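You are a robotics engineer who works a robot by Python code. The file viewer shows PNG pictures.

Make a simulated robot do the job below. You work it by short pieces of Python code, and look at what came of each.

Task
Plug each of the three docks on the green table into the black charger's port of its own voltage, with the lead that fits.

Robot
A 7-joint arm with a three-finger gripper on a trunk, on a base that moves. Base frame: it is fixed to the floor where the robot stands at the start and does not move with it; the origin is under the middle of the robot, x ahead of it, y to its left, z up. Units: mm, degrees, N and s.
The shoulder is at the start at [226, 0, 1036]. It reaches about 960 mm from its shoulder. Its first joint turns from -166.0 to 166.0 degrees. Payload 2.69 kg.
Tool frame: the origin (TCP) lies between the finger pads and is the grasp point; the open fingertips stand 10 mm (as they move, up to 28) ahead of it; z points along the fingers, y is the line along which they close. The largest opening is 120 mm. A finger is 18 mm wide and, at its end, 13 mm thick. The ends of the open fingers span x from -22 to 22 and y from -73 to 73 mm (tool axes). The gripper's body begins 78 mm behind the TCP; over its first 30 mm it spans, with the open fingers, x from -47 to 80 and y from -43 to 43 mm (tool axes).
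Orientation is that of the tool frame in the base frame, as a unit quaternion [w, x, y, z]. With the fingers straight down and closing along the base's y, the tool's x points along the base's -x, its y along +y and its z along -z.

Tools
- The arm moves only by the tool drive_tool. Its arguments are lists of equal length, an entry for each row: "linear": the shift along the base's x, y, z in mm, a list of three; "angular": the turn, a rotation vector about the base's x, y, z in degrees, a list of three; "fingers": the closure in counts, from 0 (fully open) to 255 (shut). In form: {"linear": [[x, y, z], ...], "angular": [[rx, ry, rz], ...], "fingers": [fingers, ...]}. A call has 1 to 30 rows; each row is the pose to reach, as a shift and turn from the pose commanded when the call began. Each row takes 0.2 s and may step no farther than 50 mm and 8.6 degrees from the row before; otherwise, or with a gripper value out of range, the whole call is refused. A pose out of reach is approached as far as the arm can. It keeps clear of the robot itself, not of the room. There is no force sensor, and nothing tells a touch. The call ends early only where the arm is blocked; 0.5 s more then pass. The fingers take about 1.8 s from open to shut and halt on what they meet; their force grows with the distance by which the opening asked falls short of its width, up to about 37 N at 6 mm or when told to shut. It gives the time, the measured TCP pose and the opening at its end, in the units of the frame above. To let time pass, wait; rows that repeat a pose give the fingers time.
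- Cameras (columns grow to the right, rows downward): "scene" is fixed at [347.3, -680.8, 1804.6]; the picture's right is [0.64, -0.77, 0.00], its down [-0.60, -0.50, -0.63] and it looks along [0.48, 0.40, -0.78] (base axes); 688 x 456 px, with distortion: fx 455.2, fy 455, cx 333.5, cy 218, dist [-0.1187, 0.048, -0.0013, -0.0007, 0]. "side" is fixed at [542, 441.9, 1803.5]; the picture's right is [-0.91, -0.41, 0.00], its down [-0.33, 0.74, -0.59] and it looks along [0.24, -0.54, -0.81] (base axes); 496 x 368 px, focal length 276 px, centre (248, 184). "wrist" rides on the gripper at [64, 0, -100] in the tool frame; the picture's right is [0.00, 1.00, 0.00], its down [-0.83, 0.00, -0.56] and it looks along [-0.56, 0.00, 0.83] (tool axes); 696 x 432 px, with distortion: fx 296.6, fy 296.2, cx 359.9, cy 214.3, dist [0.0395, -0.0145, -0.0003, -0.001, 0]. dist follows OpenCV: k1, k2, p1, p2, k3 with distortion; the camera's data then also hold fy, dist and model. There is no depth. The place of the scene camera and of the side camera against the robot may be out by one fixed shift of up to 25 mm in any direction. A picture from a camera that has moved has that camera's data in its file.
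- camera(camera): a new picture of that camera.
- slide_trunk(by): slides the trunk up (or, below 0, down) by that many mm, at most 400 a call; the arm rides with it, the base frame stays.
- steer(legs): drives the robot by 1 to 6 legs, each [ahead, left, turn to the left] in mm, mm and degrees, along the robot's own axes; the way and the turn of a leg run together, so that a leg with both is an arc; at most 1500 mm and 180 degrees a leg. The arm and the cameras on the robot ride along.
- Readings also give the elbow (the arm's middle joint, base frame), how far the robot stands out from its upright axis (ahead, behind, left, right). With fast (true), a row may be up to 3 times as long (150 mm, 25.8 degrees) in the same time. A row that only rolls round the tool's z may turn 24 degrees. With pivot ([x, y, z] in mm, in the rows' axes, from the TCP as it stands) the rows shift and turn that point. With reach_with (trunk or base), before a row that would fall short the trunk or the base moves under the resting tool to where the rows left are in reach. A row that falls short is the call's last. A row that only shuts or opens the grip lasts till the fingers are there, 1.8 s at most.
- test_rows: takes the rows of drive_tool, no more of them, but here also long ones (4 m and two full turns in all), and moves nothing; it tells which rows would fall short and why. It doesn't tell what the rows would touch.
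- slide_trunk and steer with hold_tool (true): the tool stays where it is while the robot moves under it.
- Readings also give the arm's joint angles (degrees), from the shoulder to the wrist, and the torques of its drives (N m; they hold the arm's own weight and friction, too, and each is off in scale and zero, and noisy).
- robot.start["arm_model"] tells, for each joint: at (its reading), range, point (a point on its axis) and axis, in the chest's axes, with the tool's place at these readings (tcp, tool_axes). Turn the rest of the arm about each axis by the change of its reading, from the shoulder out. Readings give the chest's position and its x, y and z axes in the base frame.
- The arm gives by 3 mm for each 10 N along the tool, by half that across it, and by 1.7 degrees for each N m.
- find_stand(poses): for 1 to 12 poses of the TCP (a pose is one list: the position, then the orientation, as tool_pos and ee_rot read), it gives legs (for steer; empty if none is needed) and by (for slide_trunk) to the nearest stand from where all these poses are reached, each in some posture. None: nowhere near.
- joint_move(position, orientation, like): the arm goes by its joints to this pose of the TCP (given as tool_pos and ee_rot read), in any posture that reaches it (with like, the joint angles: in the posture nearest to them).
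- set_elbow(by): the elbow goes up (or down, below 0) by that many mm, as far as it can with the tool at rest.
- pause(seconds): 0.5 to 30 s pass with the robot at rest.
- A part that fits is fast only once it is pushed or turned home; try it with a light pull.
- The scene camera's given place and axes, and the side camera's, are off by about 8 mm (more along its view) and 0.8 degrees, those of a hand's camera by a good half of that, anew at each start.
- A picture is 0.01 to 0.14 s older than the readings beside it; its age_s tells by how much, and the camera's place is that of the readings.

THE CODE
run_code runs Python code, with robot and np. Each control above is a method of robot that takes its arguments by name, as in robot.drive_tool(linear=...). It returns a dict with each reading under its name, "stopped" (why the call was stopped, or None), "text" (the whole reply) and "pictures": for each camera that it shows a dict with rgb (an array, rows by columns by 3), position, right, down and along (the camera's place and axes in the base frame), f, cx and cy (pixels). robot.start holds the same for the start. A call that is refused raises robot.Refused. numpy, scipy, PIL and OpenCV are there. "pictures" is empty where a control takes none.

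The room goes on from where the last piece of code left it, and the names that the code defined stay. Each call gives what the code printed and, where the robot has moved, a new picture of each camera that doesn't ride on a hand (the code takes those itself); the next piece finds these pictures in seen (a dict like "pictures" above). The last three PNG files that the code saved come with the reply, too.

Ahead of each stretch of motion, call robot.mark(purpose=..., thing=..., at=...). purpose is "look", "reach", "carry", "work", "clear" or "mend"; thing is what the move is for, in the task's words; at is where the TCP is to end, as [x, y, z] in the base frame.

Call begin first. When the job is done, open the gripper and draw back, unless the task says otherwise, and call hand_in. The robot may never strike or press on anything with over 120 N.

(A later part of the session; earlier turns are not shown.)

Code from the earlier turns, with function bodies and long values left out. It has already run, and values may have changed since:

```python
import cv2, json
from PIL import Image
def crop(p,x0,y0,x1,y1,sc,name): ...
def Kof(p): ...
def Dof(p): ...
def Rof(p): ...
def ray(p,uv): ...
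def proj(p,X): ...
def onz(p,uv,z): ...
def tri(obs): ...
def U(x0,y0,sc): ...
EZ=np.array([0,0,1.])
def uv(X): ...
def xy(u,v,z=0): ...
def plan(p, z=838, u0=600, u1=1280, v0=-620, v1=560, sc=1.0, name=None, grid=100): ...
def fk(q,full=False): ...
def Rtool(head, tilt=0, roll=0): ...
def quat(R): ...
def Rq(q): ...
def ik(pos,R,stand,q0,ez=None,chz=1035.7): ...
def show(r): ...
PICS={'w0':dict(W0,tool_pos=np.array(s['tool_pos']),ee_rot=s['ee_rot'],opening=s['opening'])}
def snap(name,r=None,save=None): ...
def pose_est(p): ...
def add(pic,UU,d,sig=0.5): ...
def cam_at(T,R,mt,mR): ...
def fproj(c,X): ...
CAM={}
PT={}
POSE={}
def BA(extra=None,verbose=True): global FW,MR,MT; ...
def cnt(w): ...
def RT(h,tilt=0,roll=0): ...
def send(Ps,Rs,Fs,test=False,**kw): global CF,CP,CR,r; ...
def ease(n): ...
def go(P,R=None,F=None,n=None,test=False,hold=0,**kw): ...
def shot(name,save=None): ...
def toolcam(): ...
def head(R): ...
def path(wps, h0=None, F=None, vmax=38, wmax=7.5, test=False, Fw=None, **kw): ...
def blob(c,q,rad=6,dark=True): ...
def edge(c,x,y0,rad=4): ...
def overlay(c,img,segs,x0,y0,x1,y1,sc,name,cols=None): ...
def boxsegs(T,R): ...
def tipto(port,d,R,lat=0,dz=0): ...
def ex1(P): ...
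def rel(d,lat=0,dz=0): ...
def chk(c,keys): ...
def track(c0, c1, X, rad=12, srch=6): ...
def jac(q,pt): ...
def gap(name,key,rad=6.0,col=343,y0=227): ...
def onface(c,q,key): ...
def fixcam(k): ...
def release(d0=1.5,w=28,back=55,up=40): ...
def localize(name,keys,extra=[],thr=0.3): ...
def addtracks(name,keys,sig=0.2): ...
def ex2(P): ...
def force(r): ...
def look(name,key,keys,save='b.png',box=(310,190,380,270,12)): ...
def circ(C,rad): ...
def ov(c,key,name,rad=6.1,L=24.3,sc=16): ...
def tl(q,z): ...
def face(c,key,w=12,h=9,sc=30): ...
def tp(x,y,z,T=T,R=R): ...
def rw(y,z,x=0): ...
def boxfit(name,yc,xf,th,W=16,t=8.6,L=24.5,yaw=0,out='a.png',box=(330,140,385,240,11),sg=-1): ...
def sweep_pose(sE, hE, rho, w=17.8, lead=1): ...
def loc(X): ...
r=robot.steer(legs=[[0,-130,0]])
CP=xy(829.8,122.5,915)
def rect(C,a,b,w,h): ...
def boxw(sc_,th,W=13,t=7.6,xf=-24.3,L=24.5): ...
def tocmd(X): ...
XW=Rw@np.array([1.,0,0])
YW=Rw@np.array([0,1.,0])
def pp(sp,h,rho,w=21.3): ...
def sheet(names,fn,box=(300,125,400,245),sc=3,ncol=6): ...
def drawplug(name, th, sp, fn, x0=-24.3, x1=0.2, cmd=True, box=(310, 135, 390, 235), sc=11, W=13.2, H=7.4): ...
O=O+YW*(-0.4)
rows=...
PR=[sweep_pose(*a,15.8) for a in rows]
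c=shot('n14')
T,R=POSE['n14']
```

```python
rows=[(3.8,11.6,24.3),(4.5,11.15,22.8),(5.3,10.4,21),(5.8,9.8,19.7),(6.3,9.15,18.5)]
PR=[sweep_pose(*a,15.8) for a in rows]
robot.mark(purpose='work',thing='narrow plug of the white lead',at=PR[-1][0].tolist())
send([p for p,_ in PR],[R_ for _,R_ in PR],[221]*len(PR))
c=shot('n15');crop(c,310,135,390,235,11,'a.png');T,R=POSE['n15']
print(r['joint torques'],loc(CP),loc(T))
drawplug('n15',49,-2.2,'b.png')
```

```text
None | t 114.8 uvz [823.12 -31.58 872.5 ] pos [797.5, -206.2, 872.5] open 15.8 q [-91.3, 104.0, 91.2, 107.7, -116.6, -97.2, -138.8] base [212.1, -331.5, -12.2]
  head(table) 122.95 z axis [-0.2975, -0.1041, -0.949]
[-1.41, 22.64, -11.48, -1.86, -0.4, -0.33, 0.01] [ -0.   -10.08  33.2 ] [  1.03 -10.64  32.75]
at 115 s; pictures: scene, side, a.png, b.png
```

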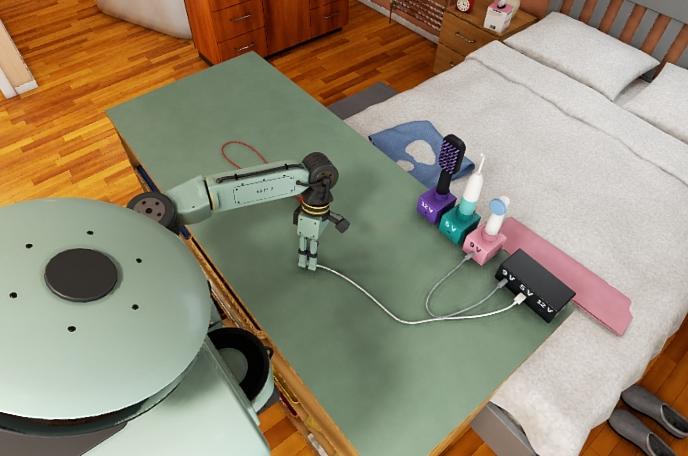

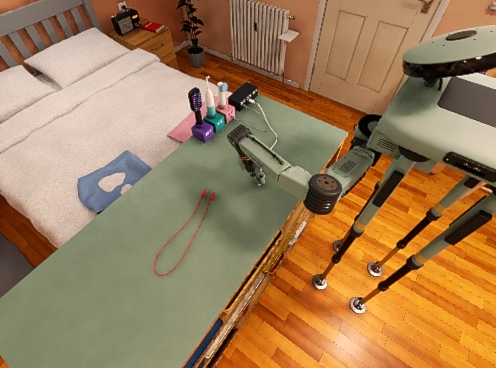

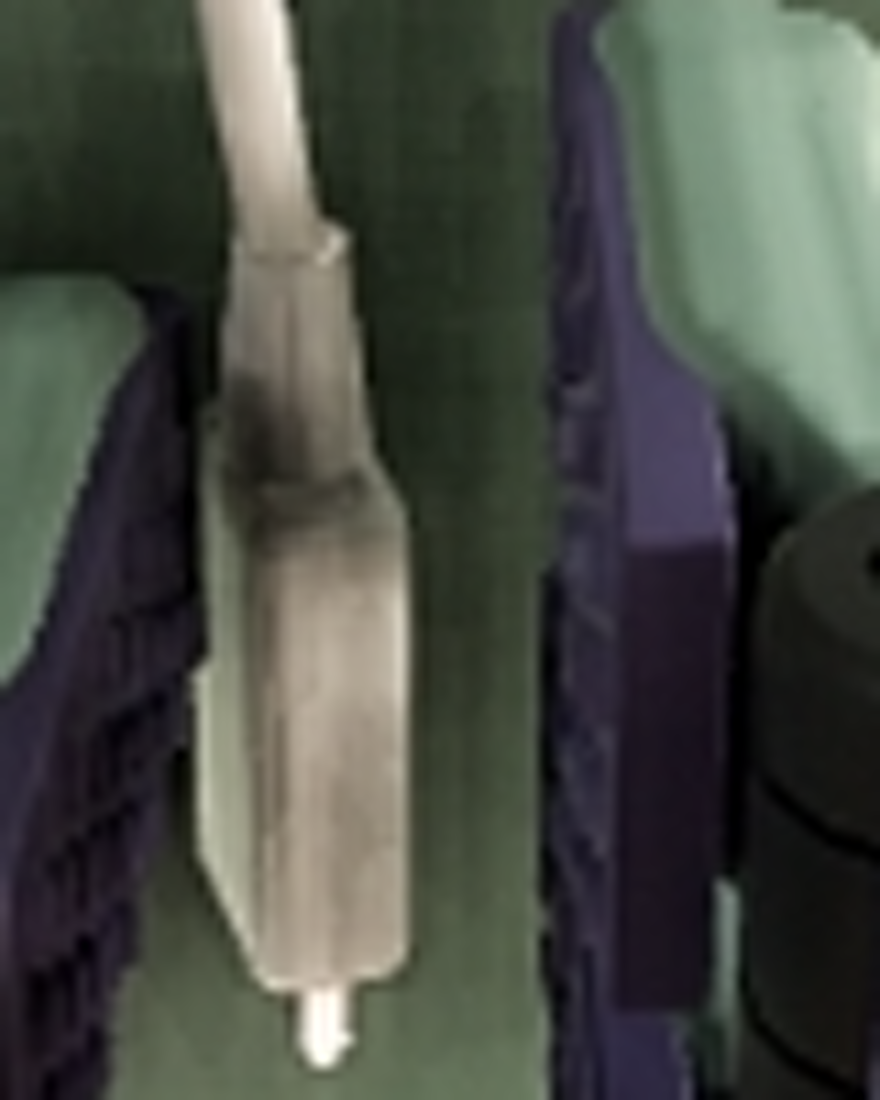

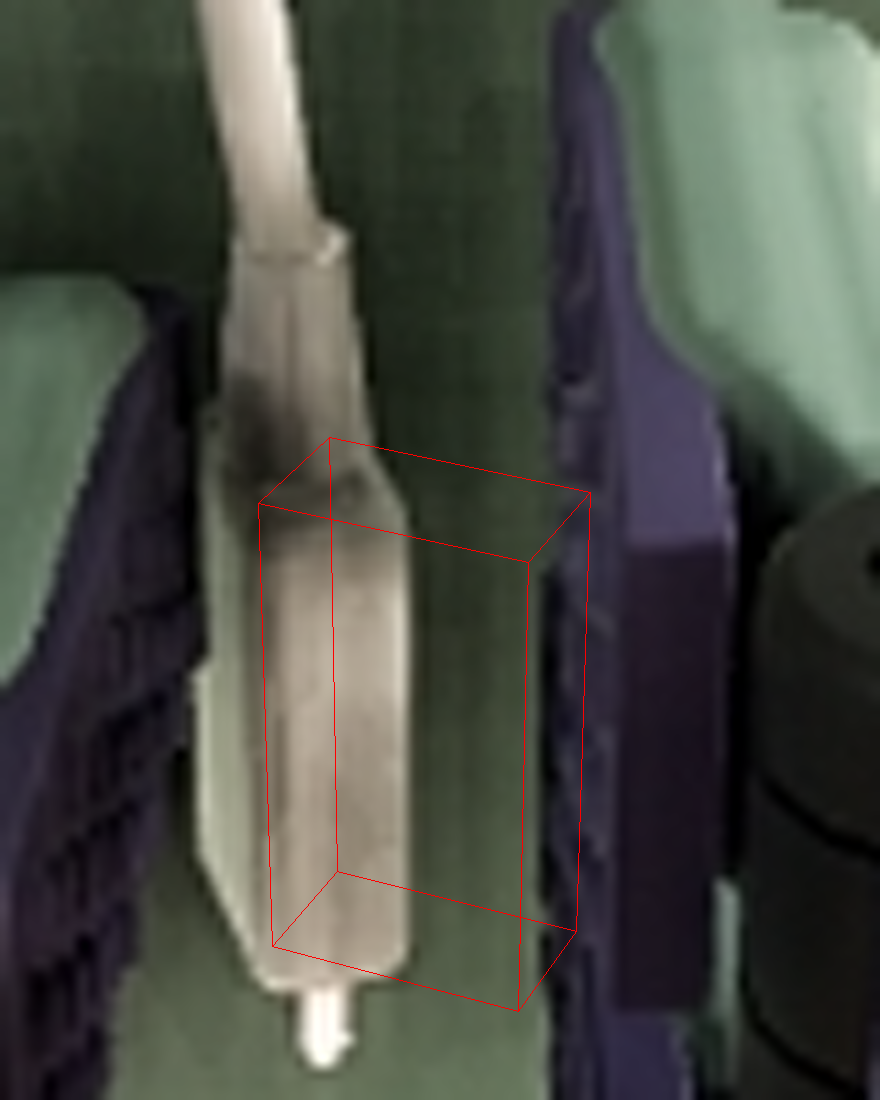

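```python
drawplug('n15',0,-2.0,'b.png')
O=O+YW*(-1.9)
rows=[(6.8,10.2,20),(4.4,12.0,22.5),(2.0,13.0,24.3),(0.3,13.2,25)]
PR=[sweep_pose(*a,15.8) for a in rows]
robot.mark(purpose='mend',thing='narrow plug of the white lead',at=PR[-1][0].tolist())
send([p for p,_ in PR],[R_ for _,R_ in PR],[221]*len(PR))
c=shot('n16');T,R=POSE['n16']
print(r['joint torques'],loc(CP),loc(T))
drawplug('n16',0,0,'a.png')
```

```text
None | t 116.0 uvz [831.07 -24.83 876.4 ] pos [806.7, -201.3, 876.4] open 15.8 q [-87.1, 102.9, 93.1, 100.5, -119.8, -102.3, -136.2] base [212.1, -331.5, -12.2]
  head(table) 122.62 z axis [-0.3925, -0.1434, -0.9085]
[-1.13, 24.41, -11.11, -1.53, -0.61, -0.55, 0.0] [ -0.   -18.69  35.24] [  0.55 -19.08  35.51]
at 116 s; pictures: scene, side, b.png, a.png
```

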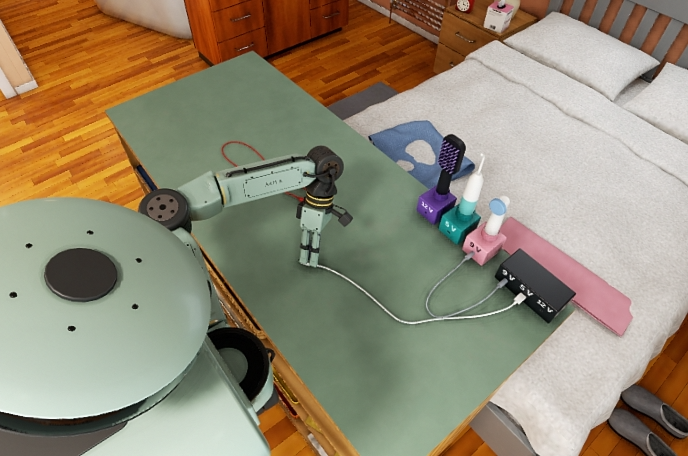

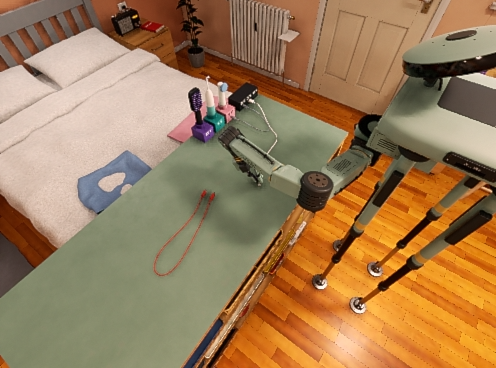

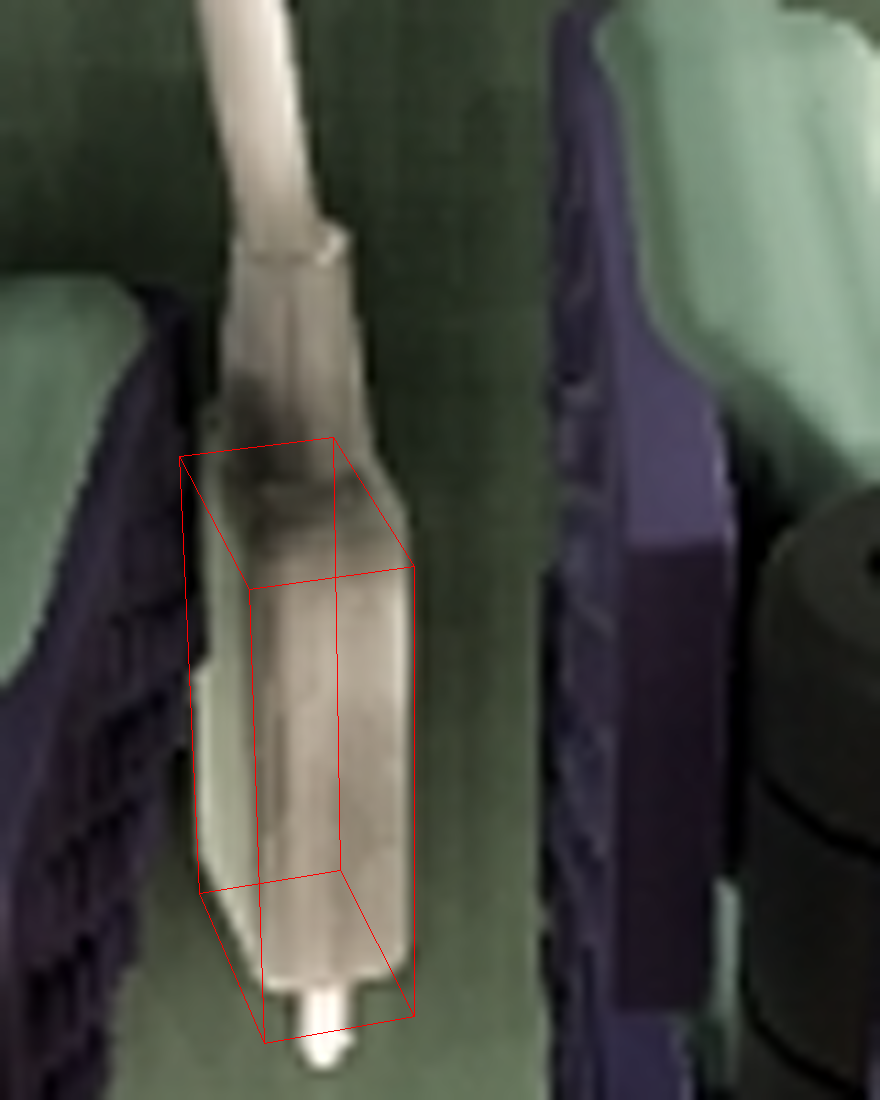

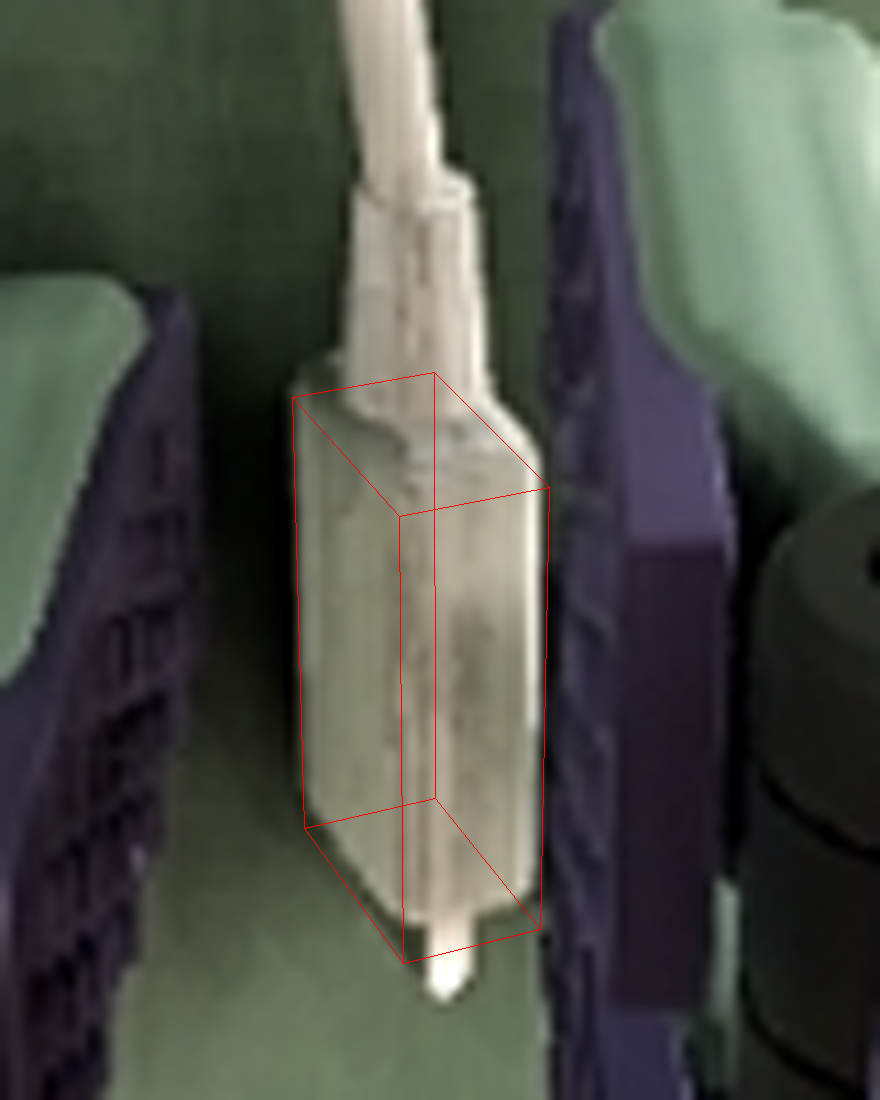

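```python
O=O+XW*2.0
rows=[(-1.2,13.1,25),(-2.3,12.5,25),(-2.3,11.3,25),(-2.3,11.2,25),(-1.2,11.15,25),(0.1,11.1,24.5),(0.9,11.1,22),(1.5,11.1,19),(2.0,11.1,16.5),(2.4,11.15,15)]
PR=[sweep_pose(*a,15.8) for a in rows]
robot.mark(purpose='work',thing='narrow plug of the white lead',at=PR[-1][0].tolist())
send([p for p,_ in PR],[R_ for _,R_ in PR],[221]*len(PR))
c=shot('n17');crop(c,310,135,390,235,11,'a.png');T,R=POSE['n17']
print(r['joint torques'],loc(CP),loc(T))
drawplug('n17',20,0,'b.png')
```

```text
None | t 118.3 uvz [827.36 -30.85 877.3 ] pos [801.8, -206.4, 877.3] open 15.8 q [-92.2, 104.0, 89.6, 109.4, -114.6, -95.6, -139.5] base [212.1, -331.5, -12.2]
  head(table) 122.65 z axis [-0.2437, -0.0865, -0.966]
[-1.21, 21.53, -10.24, -1.55, 0.12, -0.02, -0.03] [  0.   -12.48  36.15] [  1.19 -12.77  36.59]
at 118 s; pictures: scene, side, a.png, b.png
```

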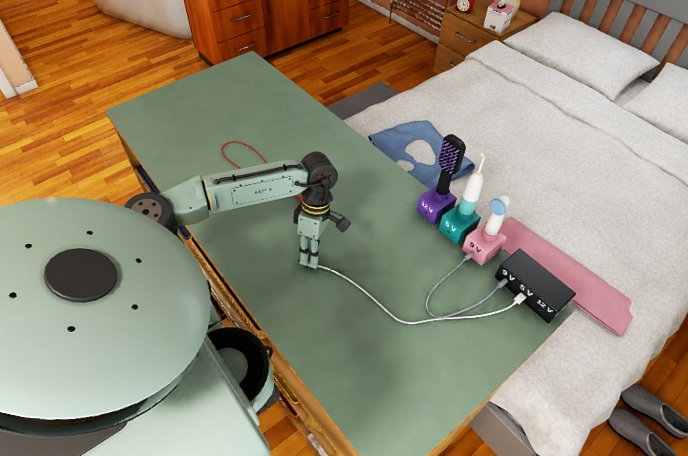

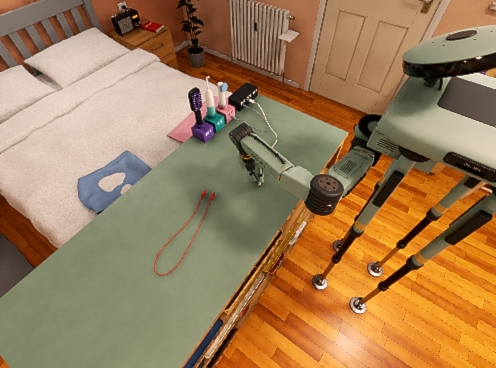

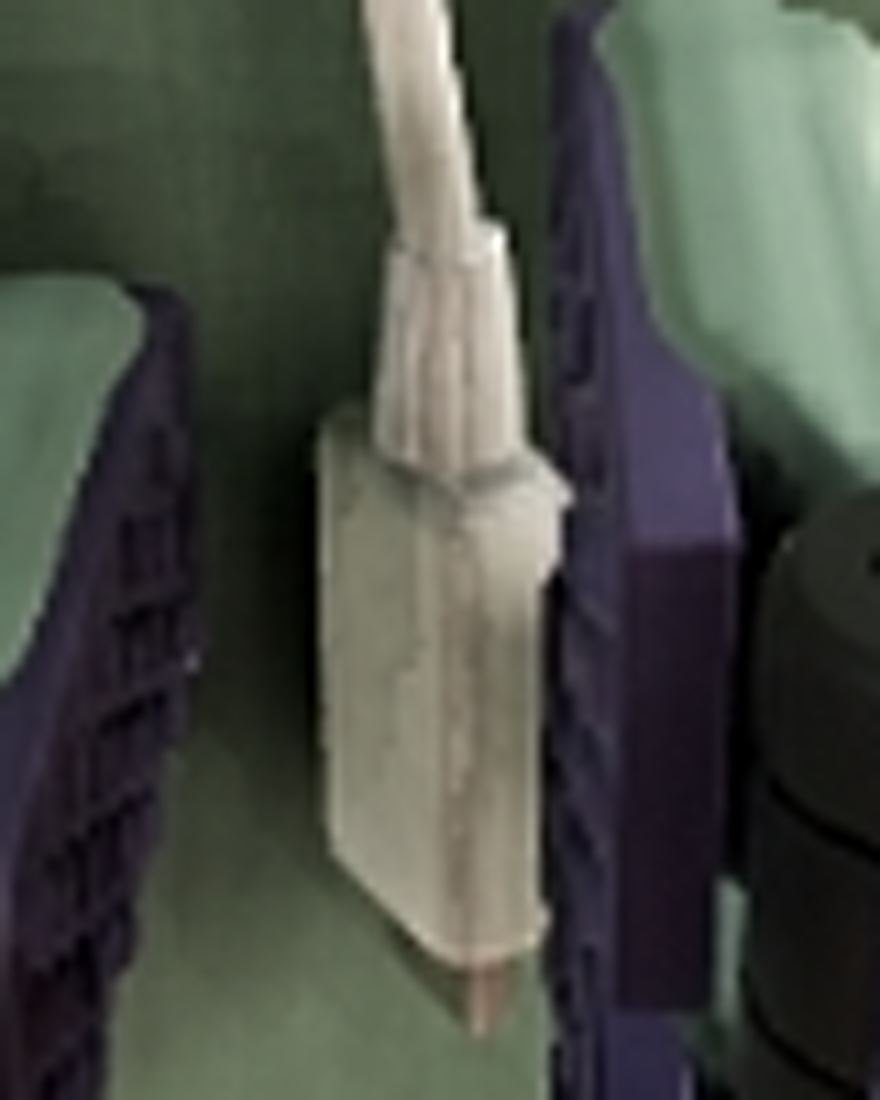

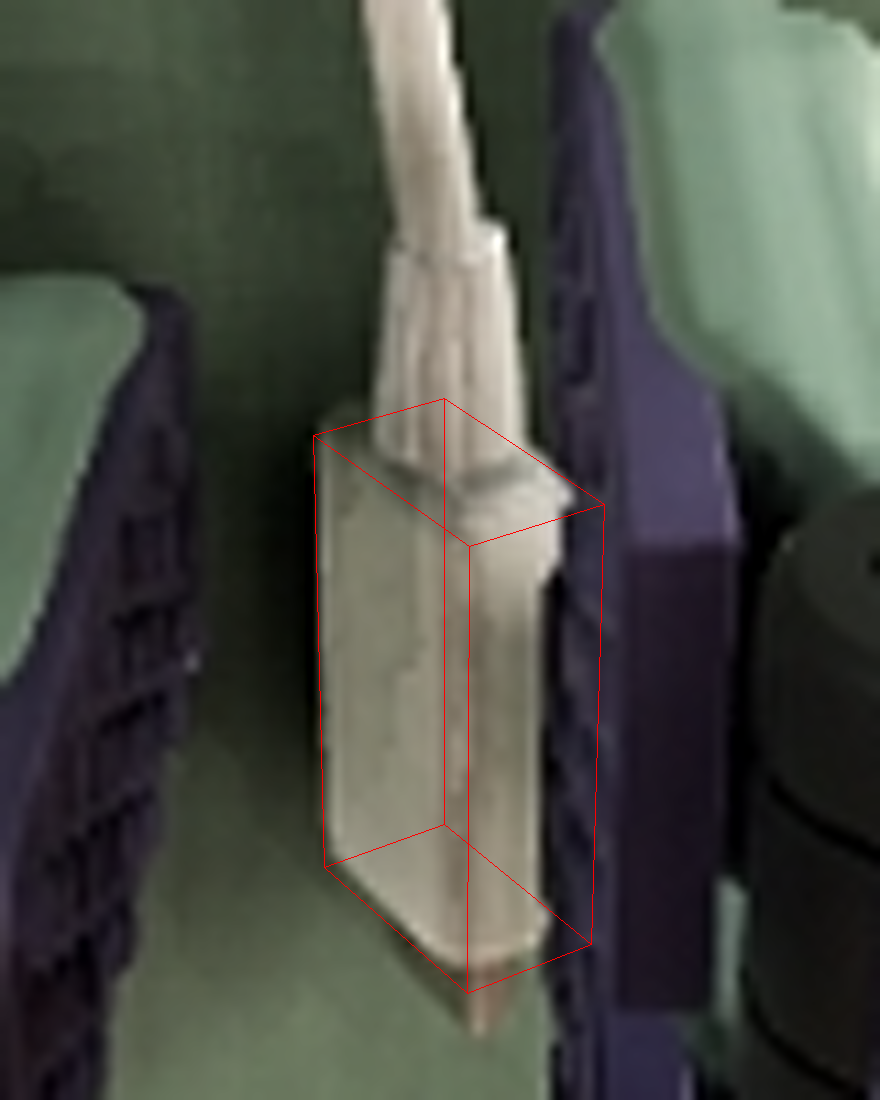

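```python
rows=[(3.1,11.25,15),(3.8,11.3,15),(4.2,11.1,15),(4.3,10.6,15)]
PR=[sweep_pose(*a,15.8) for a in rows]
robot.mark(purpose='work',thing='narrow plug of the white lead',at=PR[-1][0].tolist())
send([p for p,_ in PR],[R_ for _,R_ in PR],[221]*len(PR))
c=shot('n18');crop(c,310,135,390,235,11,'a.png');T,R=POSE['n18']
print(r['joint torques'],loc(CP),loc(T))
drawplug('n18',36,-1.5,'b.png')
```

```text
None | t 119.1 uvz [824.13 -31.97 877.1 ] pos [798.4, -206.8, 877.1] open 15.8 q [-92.5, 104.0, 89.6, 109.9, -114.6, -95.5, -139.7] base [212.1, -331.5, -12.2]
  head(table) 122.65 z axis [-0.2411, -0.0861, -0.9667]
[-1.09, 20.9, -10.1, -1.27, 0.09, 0.22, 0.01] [  0.   -10.58  35.6 ] [  0.62 -10.47  35.92]
at 119 s; pictures: scene, side, a.png, b.png
```

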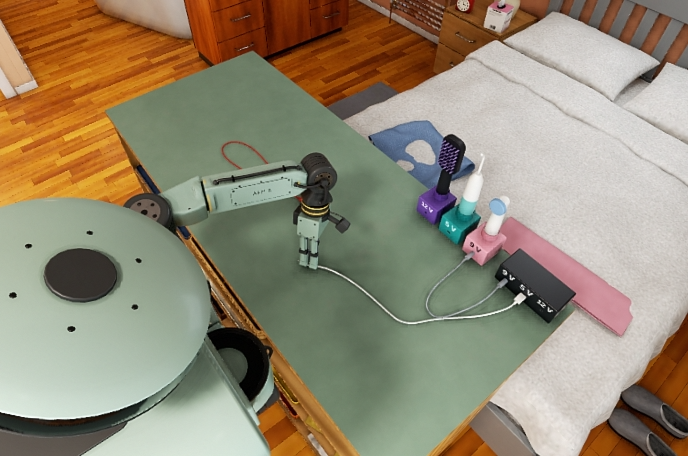

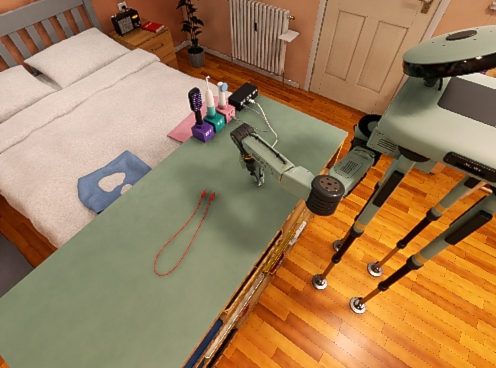

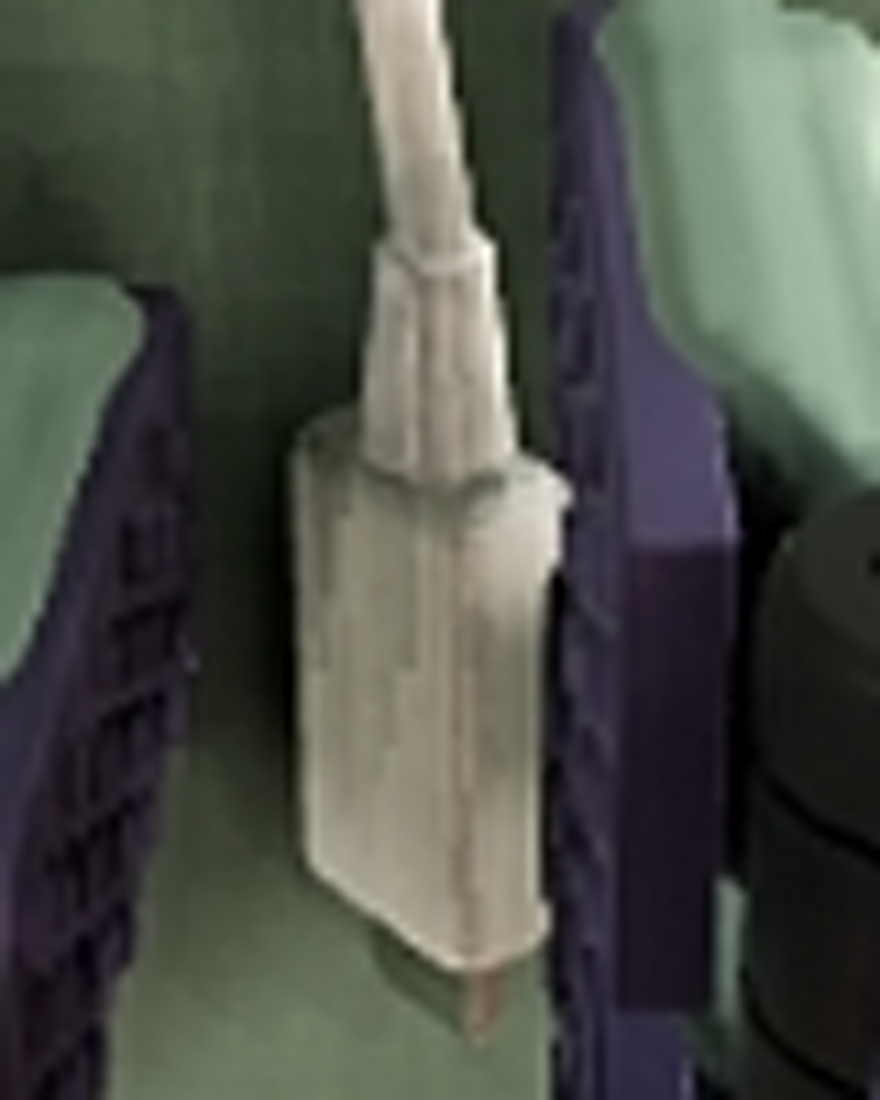

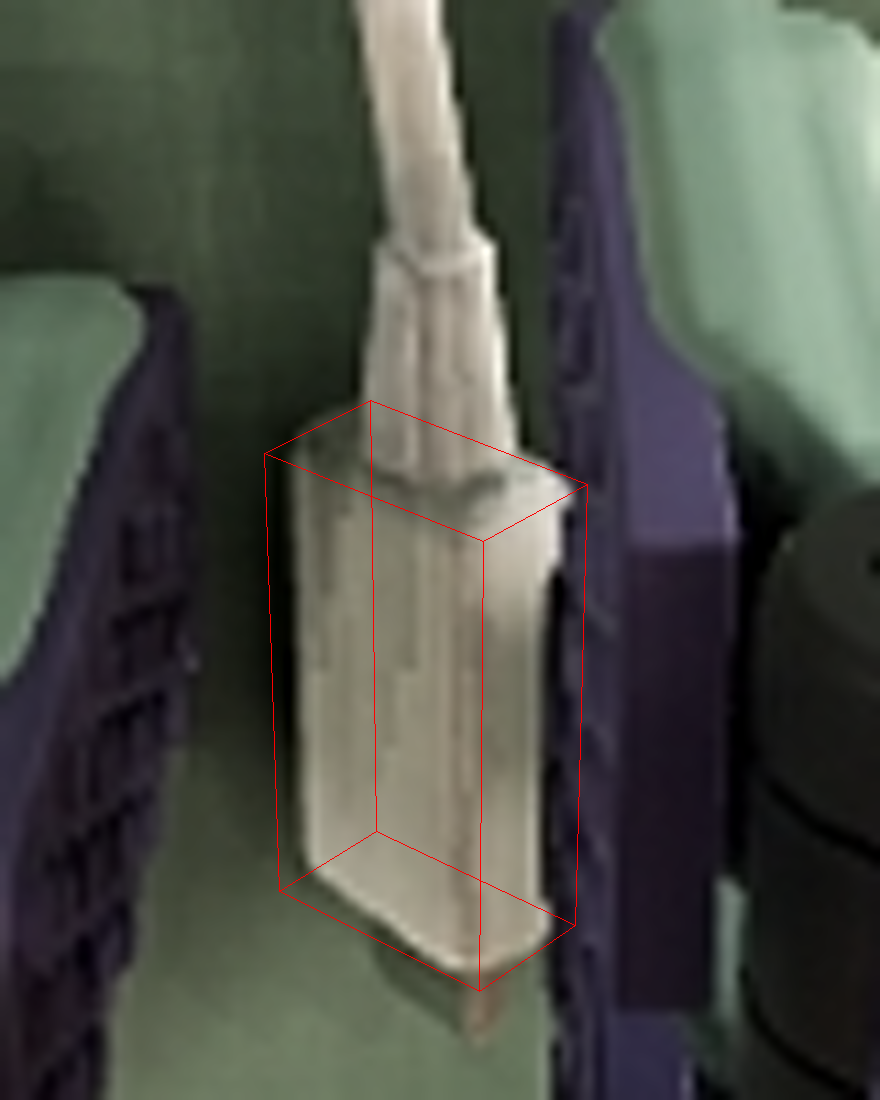

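```python
t_free=np.array([-0.95, 21.86, -11.26, -1.99, -0.48, -0.32, 0.06])
for nm,t in [('n17',[-1.21, 21.53, -10.24, -1.55, 0.12, -0.02, -0.03]),('n18',[-1.09, 20.9, -10.1, -1.27, 0.09, 0.22, 0.01])]:
    J=jac(PICS[nm]['q'],np.array([-13,7.9,27.]))
    dt=np.array(t)-t_free
    w=1/np.array([0.6,0.6,0.4,0.3,0.12,0.12,0.1])
    F=np.linalg.lstsq(J[:,:3]*w[:,None],dt*w,rcond=None)[0]
    T,R=POSE[nm]
    print(nm,np.round(J,3),dt,'F(tool?)',F,'world',np.array([XW,YW,EZ])@(R@F),'res',dt-J[:,:3]@F)
```

```text
n17 [[ 0.25 -0.3   0.  ]
 [-0.01  0.18  0.24]
 [-0.24  0.07 -0.3 ]
 [-0.16 -0.28 -0.07]
 [ 0.07  0.24 -0.05]
 [ 0.24 -0.08 -0.06]
 [ 0.01  0.01 -0.  ]] [-0.26 -0.33  1.02  0.44  0.6   0.3  -0.09] F(tool?) [ 0.5   1.07 -4.23] world [ 0.51 -0.06  4.36] res [-0.06  0.49 -0.23  0.53  0.1   0.02 -0.12]
n18 [[ 0.25 -0.3   0.  ]
 [-0.01  0.18  0.24]
 [-0.24  0.07 -0.3 ]
 [-0.16 -0.28 -0.07]
 [ 0.07  0.24 -0.05]
 [ 0.24 -0.08 -0.06]
 [ 0.01  0.01 -0.  ]] [-0.14 -0.96  1.16  0.72  0.57  0.54 -0.05] F(tool?) [ 0.95  0.48 -5.65] world [ 0.96 -0.99  5.58] res [-0.23  0.29 -0.36  0.62  0.11  0.02 -0.08]
at 119 s; pictures: none, as the robot has not moved
```

```python
def fest(nm,t):
    J=jac(PICS[nm]['q'],np.array([-13,7.9,27.]));dt=np.array(t)-t_free
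    w=1/np.array([0.6,0.6,0.4,0.3,0.12,0.12,0.1])
    F=np.linalg.lstsq(J[:,:3]*w[:,None],dt*w,rcond=None)[0]
    return np.array([XW,YW,EZ])@(POSE[nm][1]@F)
rows=[(4.8,10.85,15),(5.5,10.9,15),(6.3,10.6,15),(7.1,10.1,15)]
PR=[sweep_pose(*a,15.8) for a in rows]
robot.mark(purpose='work',thing='narrow plug of the white lead',at=PR[-1][0].tolist())
send([p for p,_ in PR],[R_ for _,R_ in PR],[221]*len(PR))
c=shot('n19');crop(c,310,135,390,235,11,'a.png');T,R=POSE['n19']
print(r['joint torques'],loc(CP),loc(T),fest('n19',r['joint torques']))
drawplug('n19',42,-0.3,'b.png')
```

```text
None | t 120.3 uvz [824.52 -33.32 874.7 ] pos [798.5, -208.2, 874.7] open 15.8 q [-92.9, 103.8, 89.6, 110.6, -114.4, -95.1, -139.9] base [212.1, -331.5, -12.2]
  head(table) 122.68 z axis [-0.239, -0.09, -0.9669]
[-1.35, 21.45, -11.23, -1.46, -0.3, -0.24, -0.07] [ 0.   -7.78 35.1 ] [ 1.3  -8.54 34.58] [ 0.   -0.25  1.32]
at 120 s; pictures: scene, side, a.png, b.png
```

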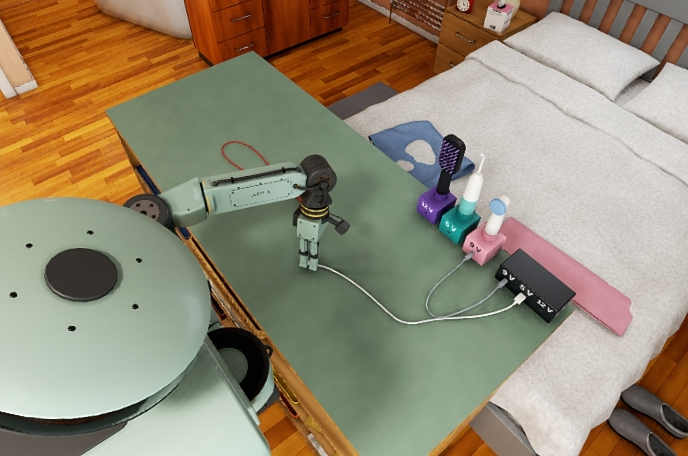

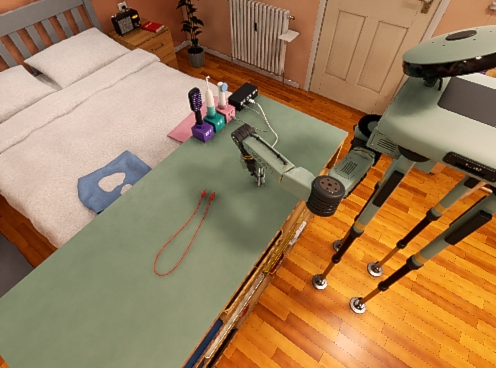

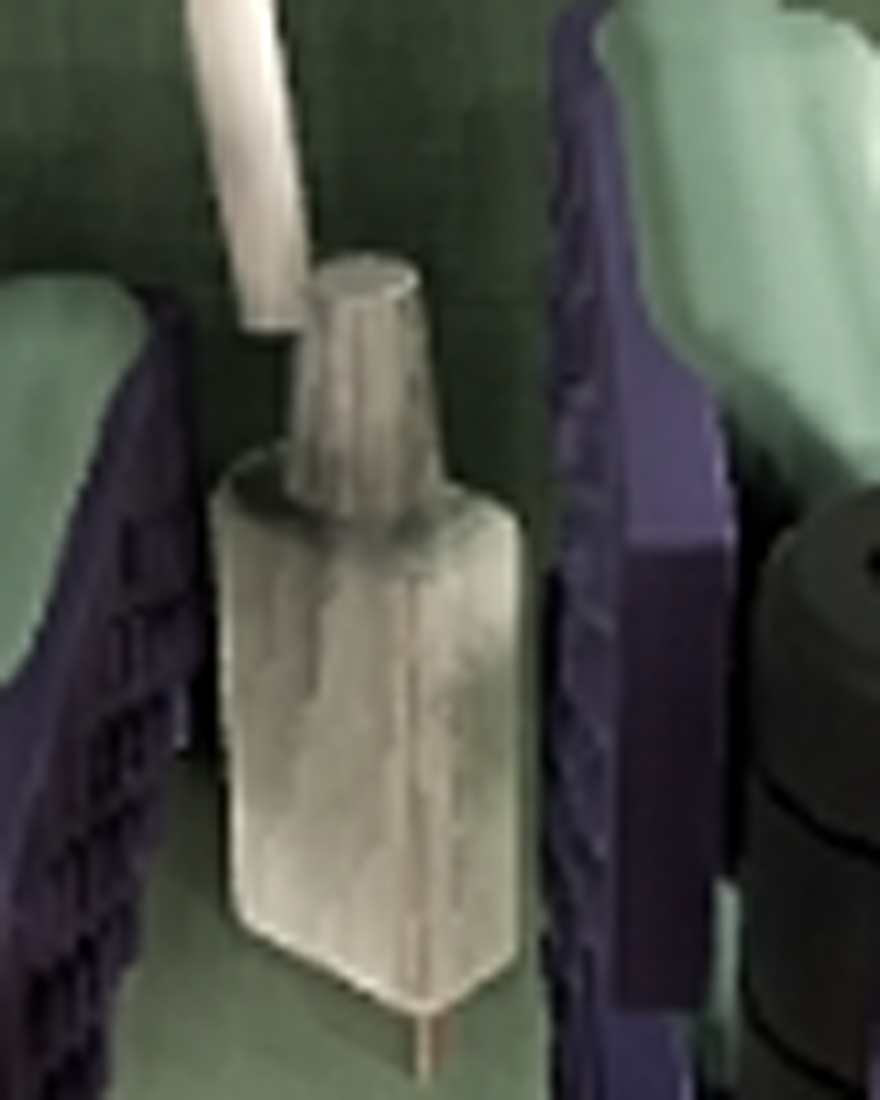

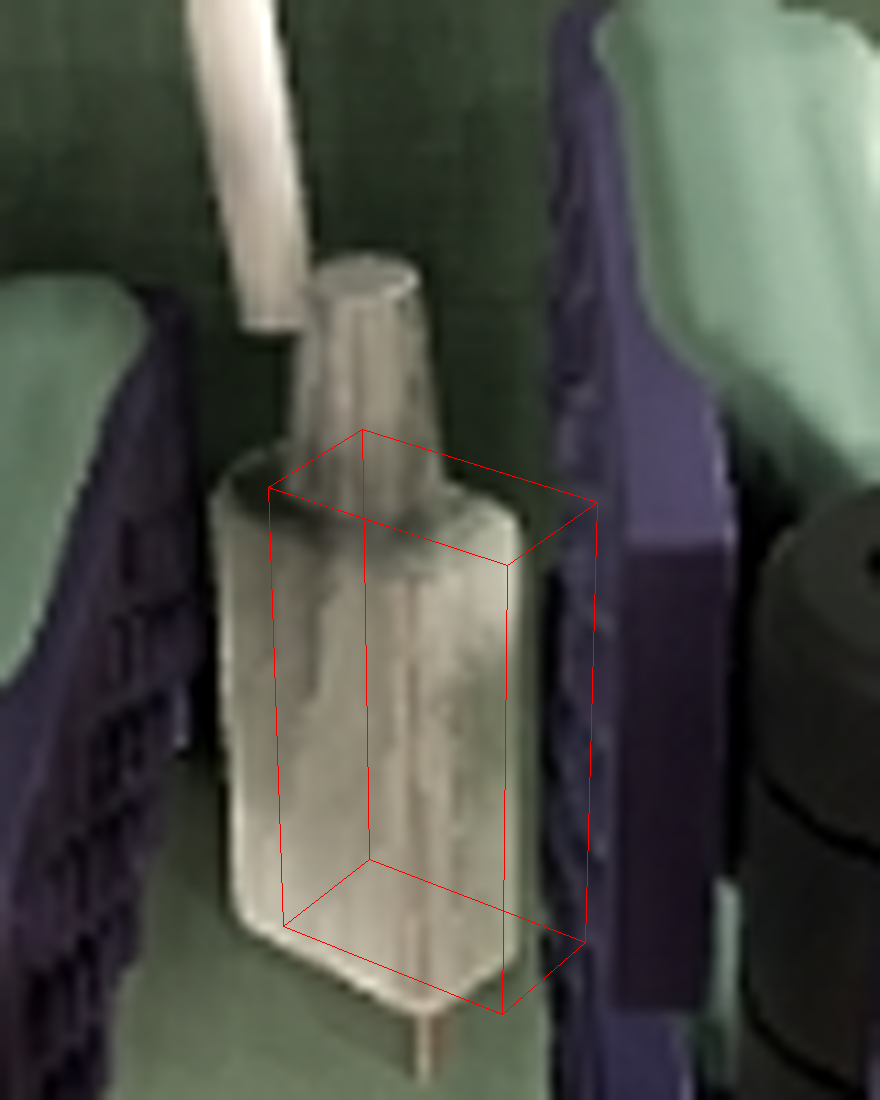

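```python
print(PICS['n19'].get('age_s'),PICS['n18'].get('age_s'))
c=shot('n20');crop(c,310,135,390,235,11,'a.png');T,R=POSE['n20']
drawplug('n20',0,-1.5,'b.png')
```

```text
0.102 0.1
at 120 s; pictures: a.png, b.png
```

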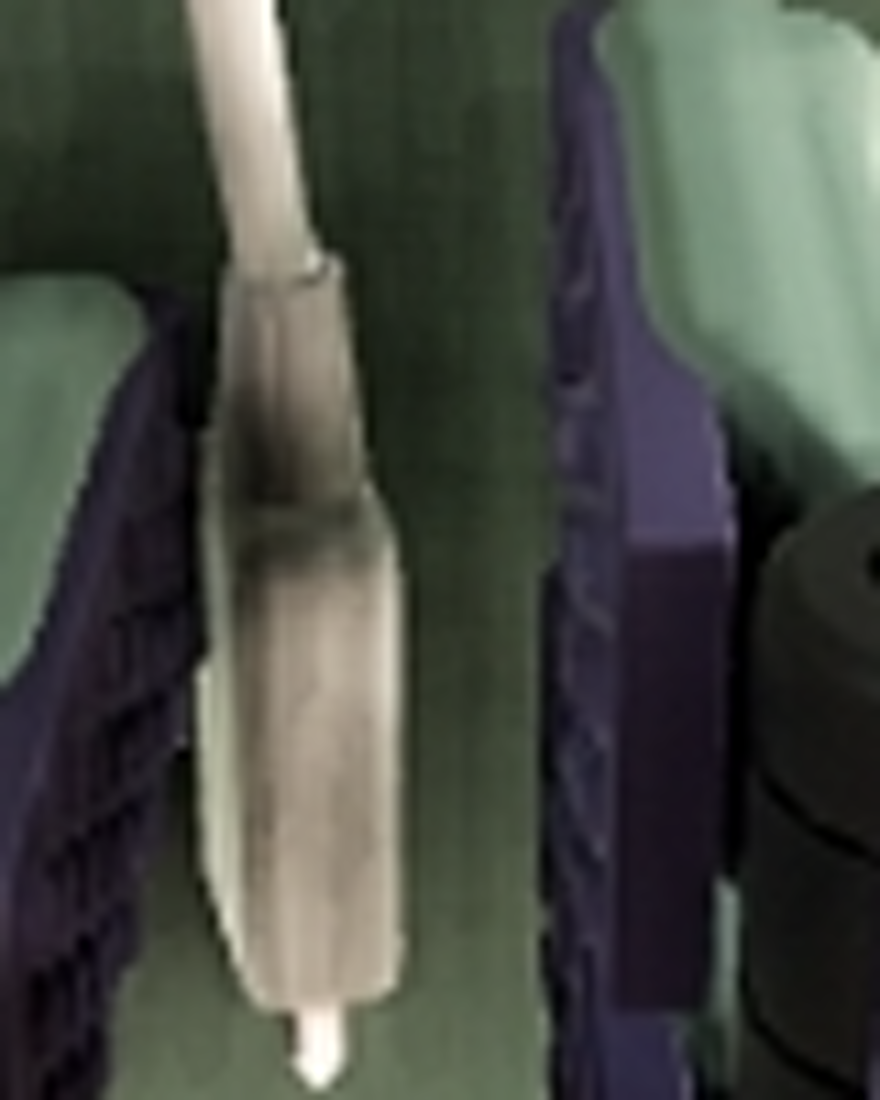

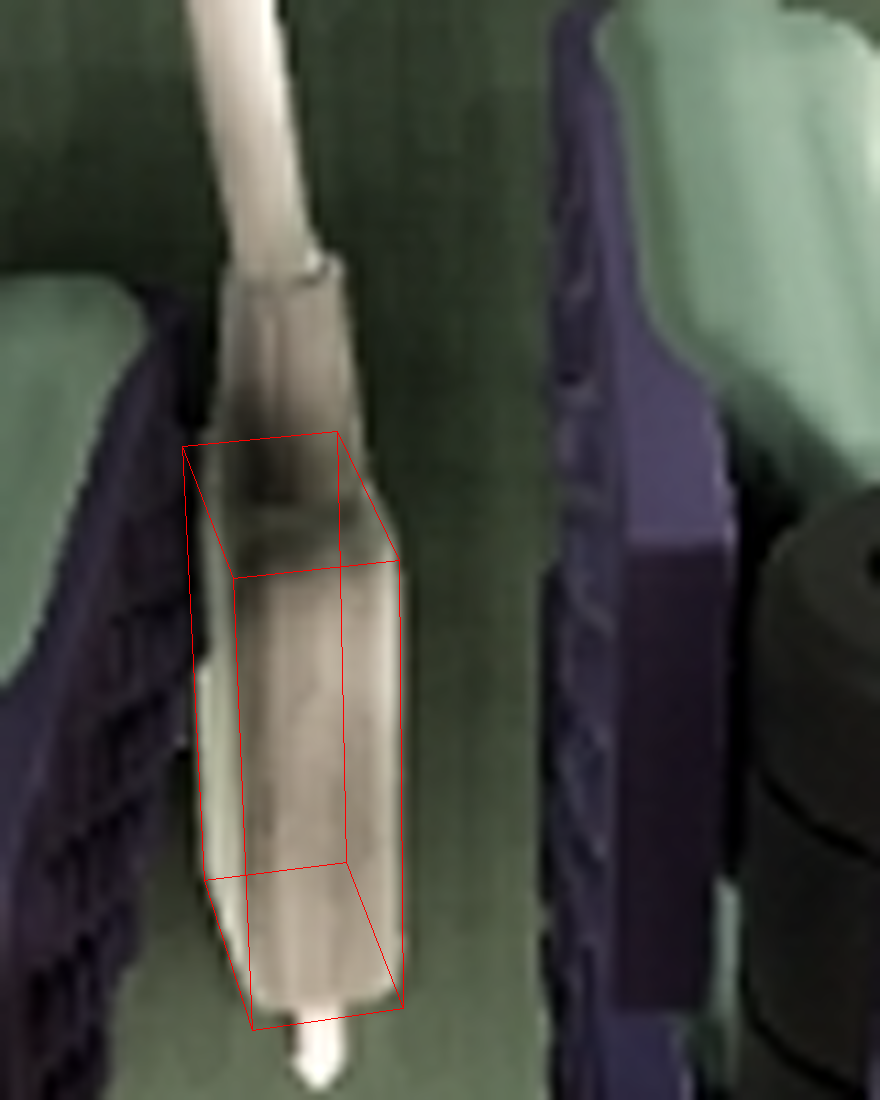

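```python
print({k:v for k,v in PICS['u16'].items() if k not in('rgb',)}.keys())
def sil(name,row,x0,x1,win=3):
    im=CAM[name]['rgb'].astype(float);g=((im[row-1:row+2]/255)**2.2).mean((0,2))
    out=[]
    for x,sg in((x0,1),(x1,-1)):
        xs=np.arange(int(round(x))-win,int(round(x))+win+1);d=np.diff(g[xs])*sg;k=int(np.argmax(d));lo=max(k-1,0);hi=min(k+2,len(d))
        dd=np.clip(d[lo:hi],0,None);out.append((xs[lo:hi]+.5)@dd/dd.sum())
    return out
u_=U(310,135,11);tc=toolcam()
for nm,Y,xa,xb,zt in [('n13',650,287,528,28.5),('n16',650,300,540,28.5),('n11',650,287,517,29),('n19',750,225,520,28.5),('n20',800,200,402,27.5),('n15',760,197,410,27.5),('n12',760,190,397,25)]:
    qa=u_(xa,Y);qb=u_(xb,Y);row=int(round(qa[1]));e=sil(nm,row,qa[0],qb[0])
    A_=onz(tc,(e[0],row),zt);B_=onz(tc,(e[1],row),zt);mid=(A_+B_)/2
    T,R=POSE[nm];va=np.degrees(np.arctan2(tc['position'][1]-mid[1],mid[2]-tc['position'][2]));rho=np.degrees(np.arcsin(R[2,1]))
    print(nm,np.round(e,2),'width %.2f'%((B_[1]-A_[1])*np.cos(np.radians(va))),'rho %.1f view %.1f'%(rho,va),'alpha %.1f'%(rho-va))
for nm,row,xa,xb,zt in [('n1',185,342,355,55),('n10',195,349,364,30),('u16',205,328,361,24),('a4',205,332,355,22.7),('u8',200,328,362,26)]:
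    e=sil(nm,row,xa,xb);A_=onz(tc,(e[0],row),zt);B_=onz(tc,(e[1],row),zt);mid=(A_+B_)/2
    T,R=POSE[nm];va=np.degrees(np.arctan2(tc['position'][1]-mid[1],mid[2]-tc['position'][2]));rho=np.degrees(np.arcsin(R[2,1]))
    print(nm,np.round(e,2),'width %.2f'%((B_[1]-A_[1])*np.cos(np.radians(va))),'alpha %.1f'%(rho-va),PICS[nm].get('open'))
print(tc['position'])
crop(CAM['w1'],440,130,660,350,4,'a.png')
```

```text
dict_keys(['position', 'right', 'down', 'along', 'f', 'cx', 'cy', 'fy', 'dist', 'model', 'age_s', 'tool_pos', 'ee_rot', 'opening', 'CP', 'CR', 'q'])
n13 [336.13 357.55] width 11.08 rho 24.6 view 2.1 alpha 22.5
n16 [337.03 358.52] width 11.12 rho 24.8 view 1.9 alpha 22.9
n11 [335.47 356.5 ] width 10.92 rho 23.9 view 2.3 alpha 21.6
n19 [330.34 356.63] width 13.85 rho 14.8 view 2.9 alpha 11.9
n20 [328.01 345.73] width 9.33 rho 14.8 view 4.4 alpha 10.4
n15 [327.43 346.61] width 10.03 rho 18.4 view 4.4 alpha 14.1
n12 [326.86 345.35] width 9.49 rho 14.4 view 4.6 alpha 9.8
n1 [341.11 354.5 ] width 8.14 alpha -2.0 None
n10 [348.45 363.91] width 8.11 alpha 7.9 None
u16 [326.5  359.15] width 16.70 alpha -3.2 None
a4 [331.12 353.4 ] width 11.28 alpha -3.3 None
u8 [328.25 362.71] width 17.71 alpha -2.5 None
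[  67.35    6.56 -105.17]
at 120 s; pictures: a.png
```

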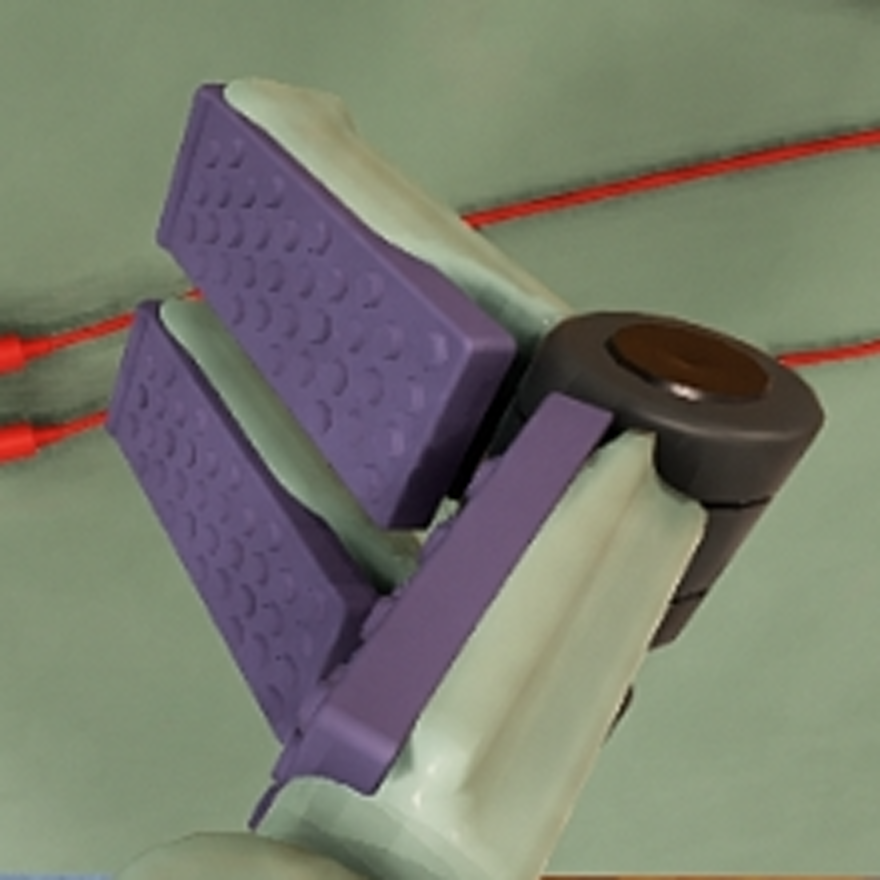

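```python
O=O+YW*(-1.5)+XW*0.5
rows=[(7.8,12.8,13.5,15.8,221),(5.0,16.5,8.5,15.8,221),(-0.5,17.5,2,9,255),(-6,17.5,-5,2,255),(-9.5,16.8,-11,0,255),(-10.7,15.6,-14,0,255),(-10.7,14.1,-14,0,255),(-10.7,12.9,-14,0,255)]
PR=[sweep_pose(*a[:4]) for a in rows]
robot.mark(purpose='mend',thing='narrow plug of the white lead',at=PR[-1][0].tolist())
send([p for p,_ in PR],[R_ for _,R_ in PR],[a[4] for a in rows])
c=shot('n21');crop(c,290,115,410,255,7,'a.png');T,R=POSE['n21']
print(r['joint torques'],loc(CP),loc(T),fest('n21',r['joint torques']))
```

```text
None | t 122.5 uvz [821.47 -33.88 880.9 ] pos [795.4, -208.1, 880.9] open 0.0 q [-107.0, 105.6, 83.4, 133.3, -93.2, -76.8, -151.1] base [212.1, -331.5, -12.2]
  head(table) 122.73 z axis [0.2328, 0.0847, -0.9688]
[-0.72, 17.28, -8.89, -2.3, 0.36, -0.14, -0.01] [ 0.   -3.93 40.07] [ 0.55 -4.07 40.24] [4.11 6.13 9.67]
at 123 s; pictures: scene, side, a.png
```

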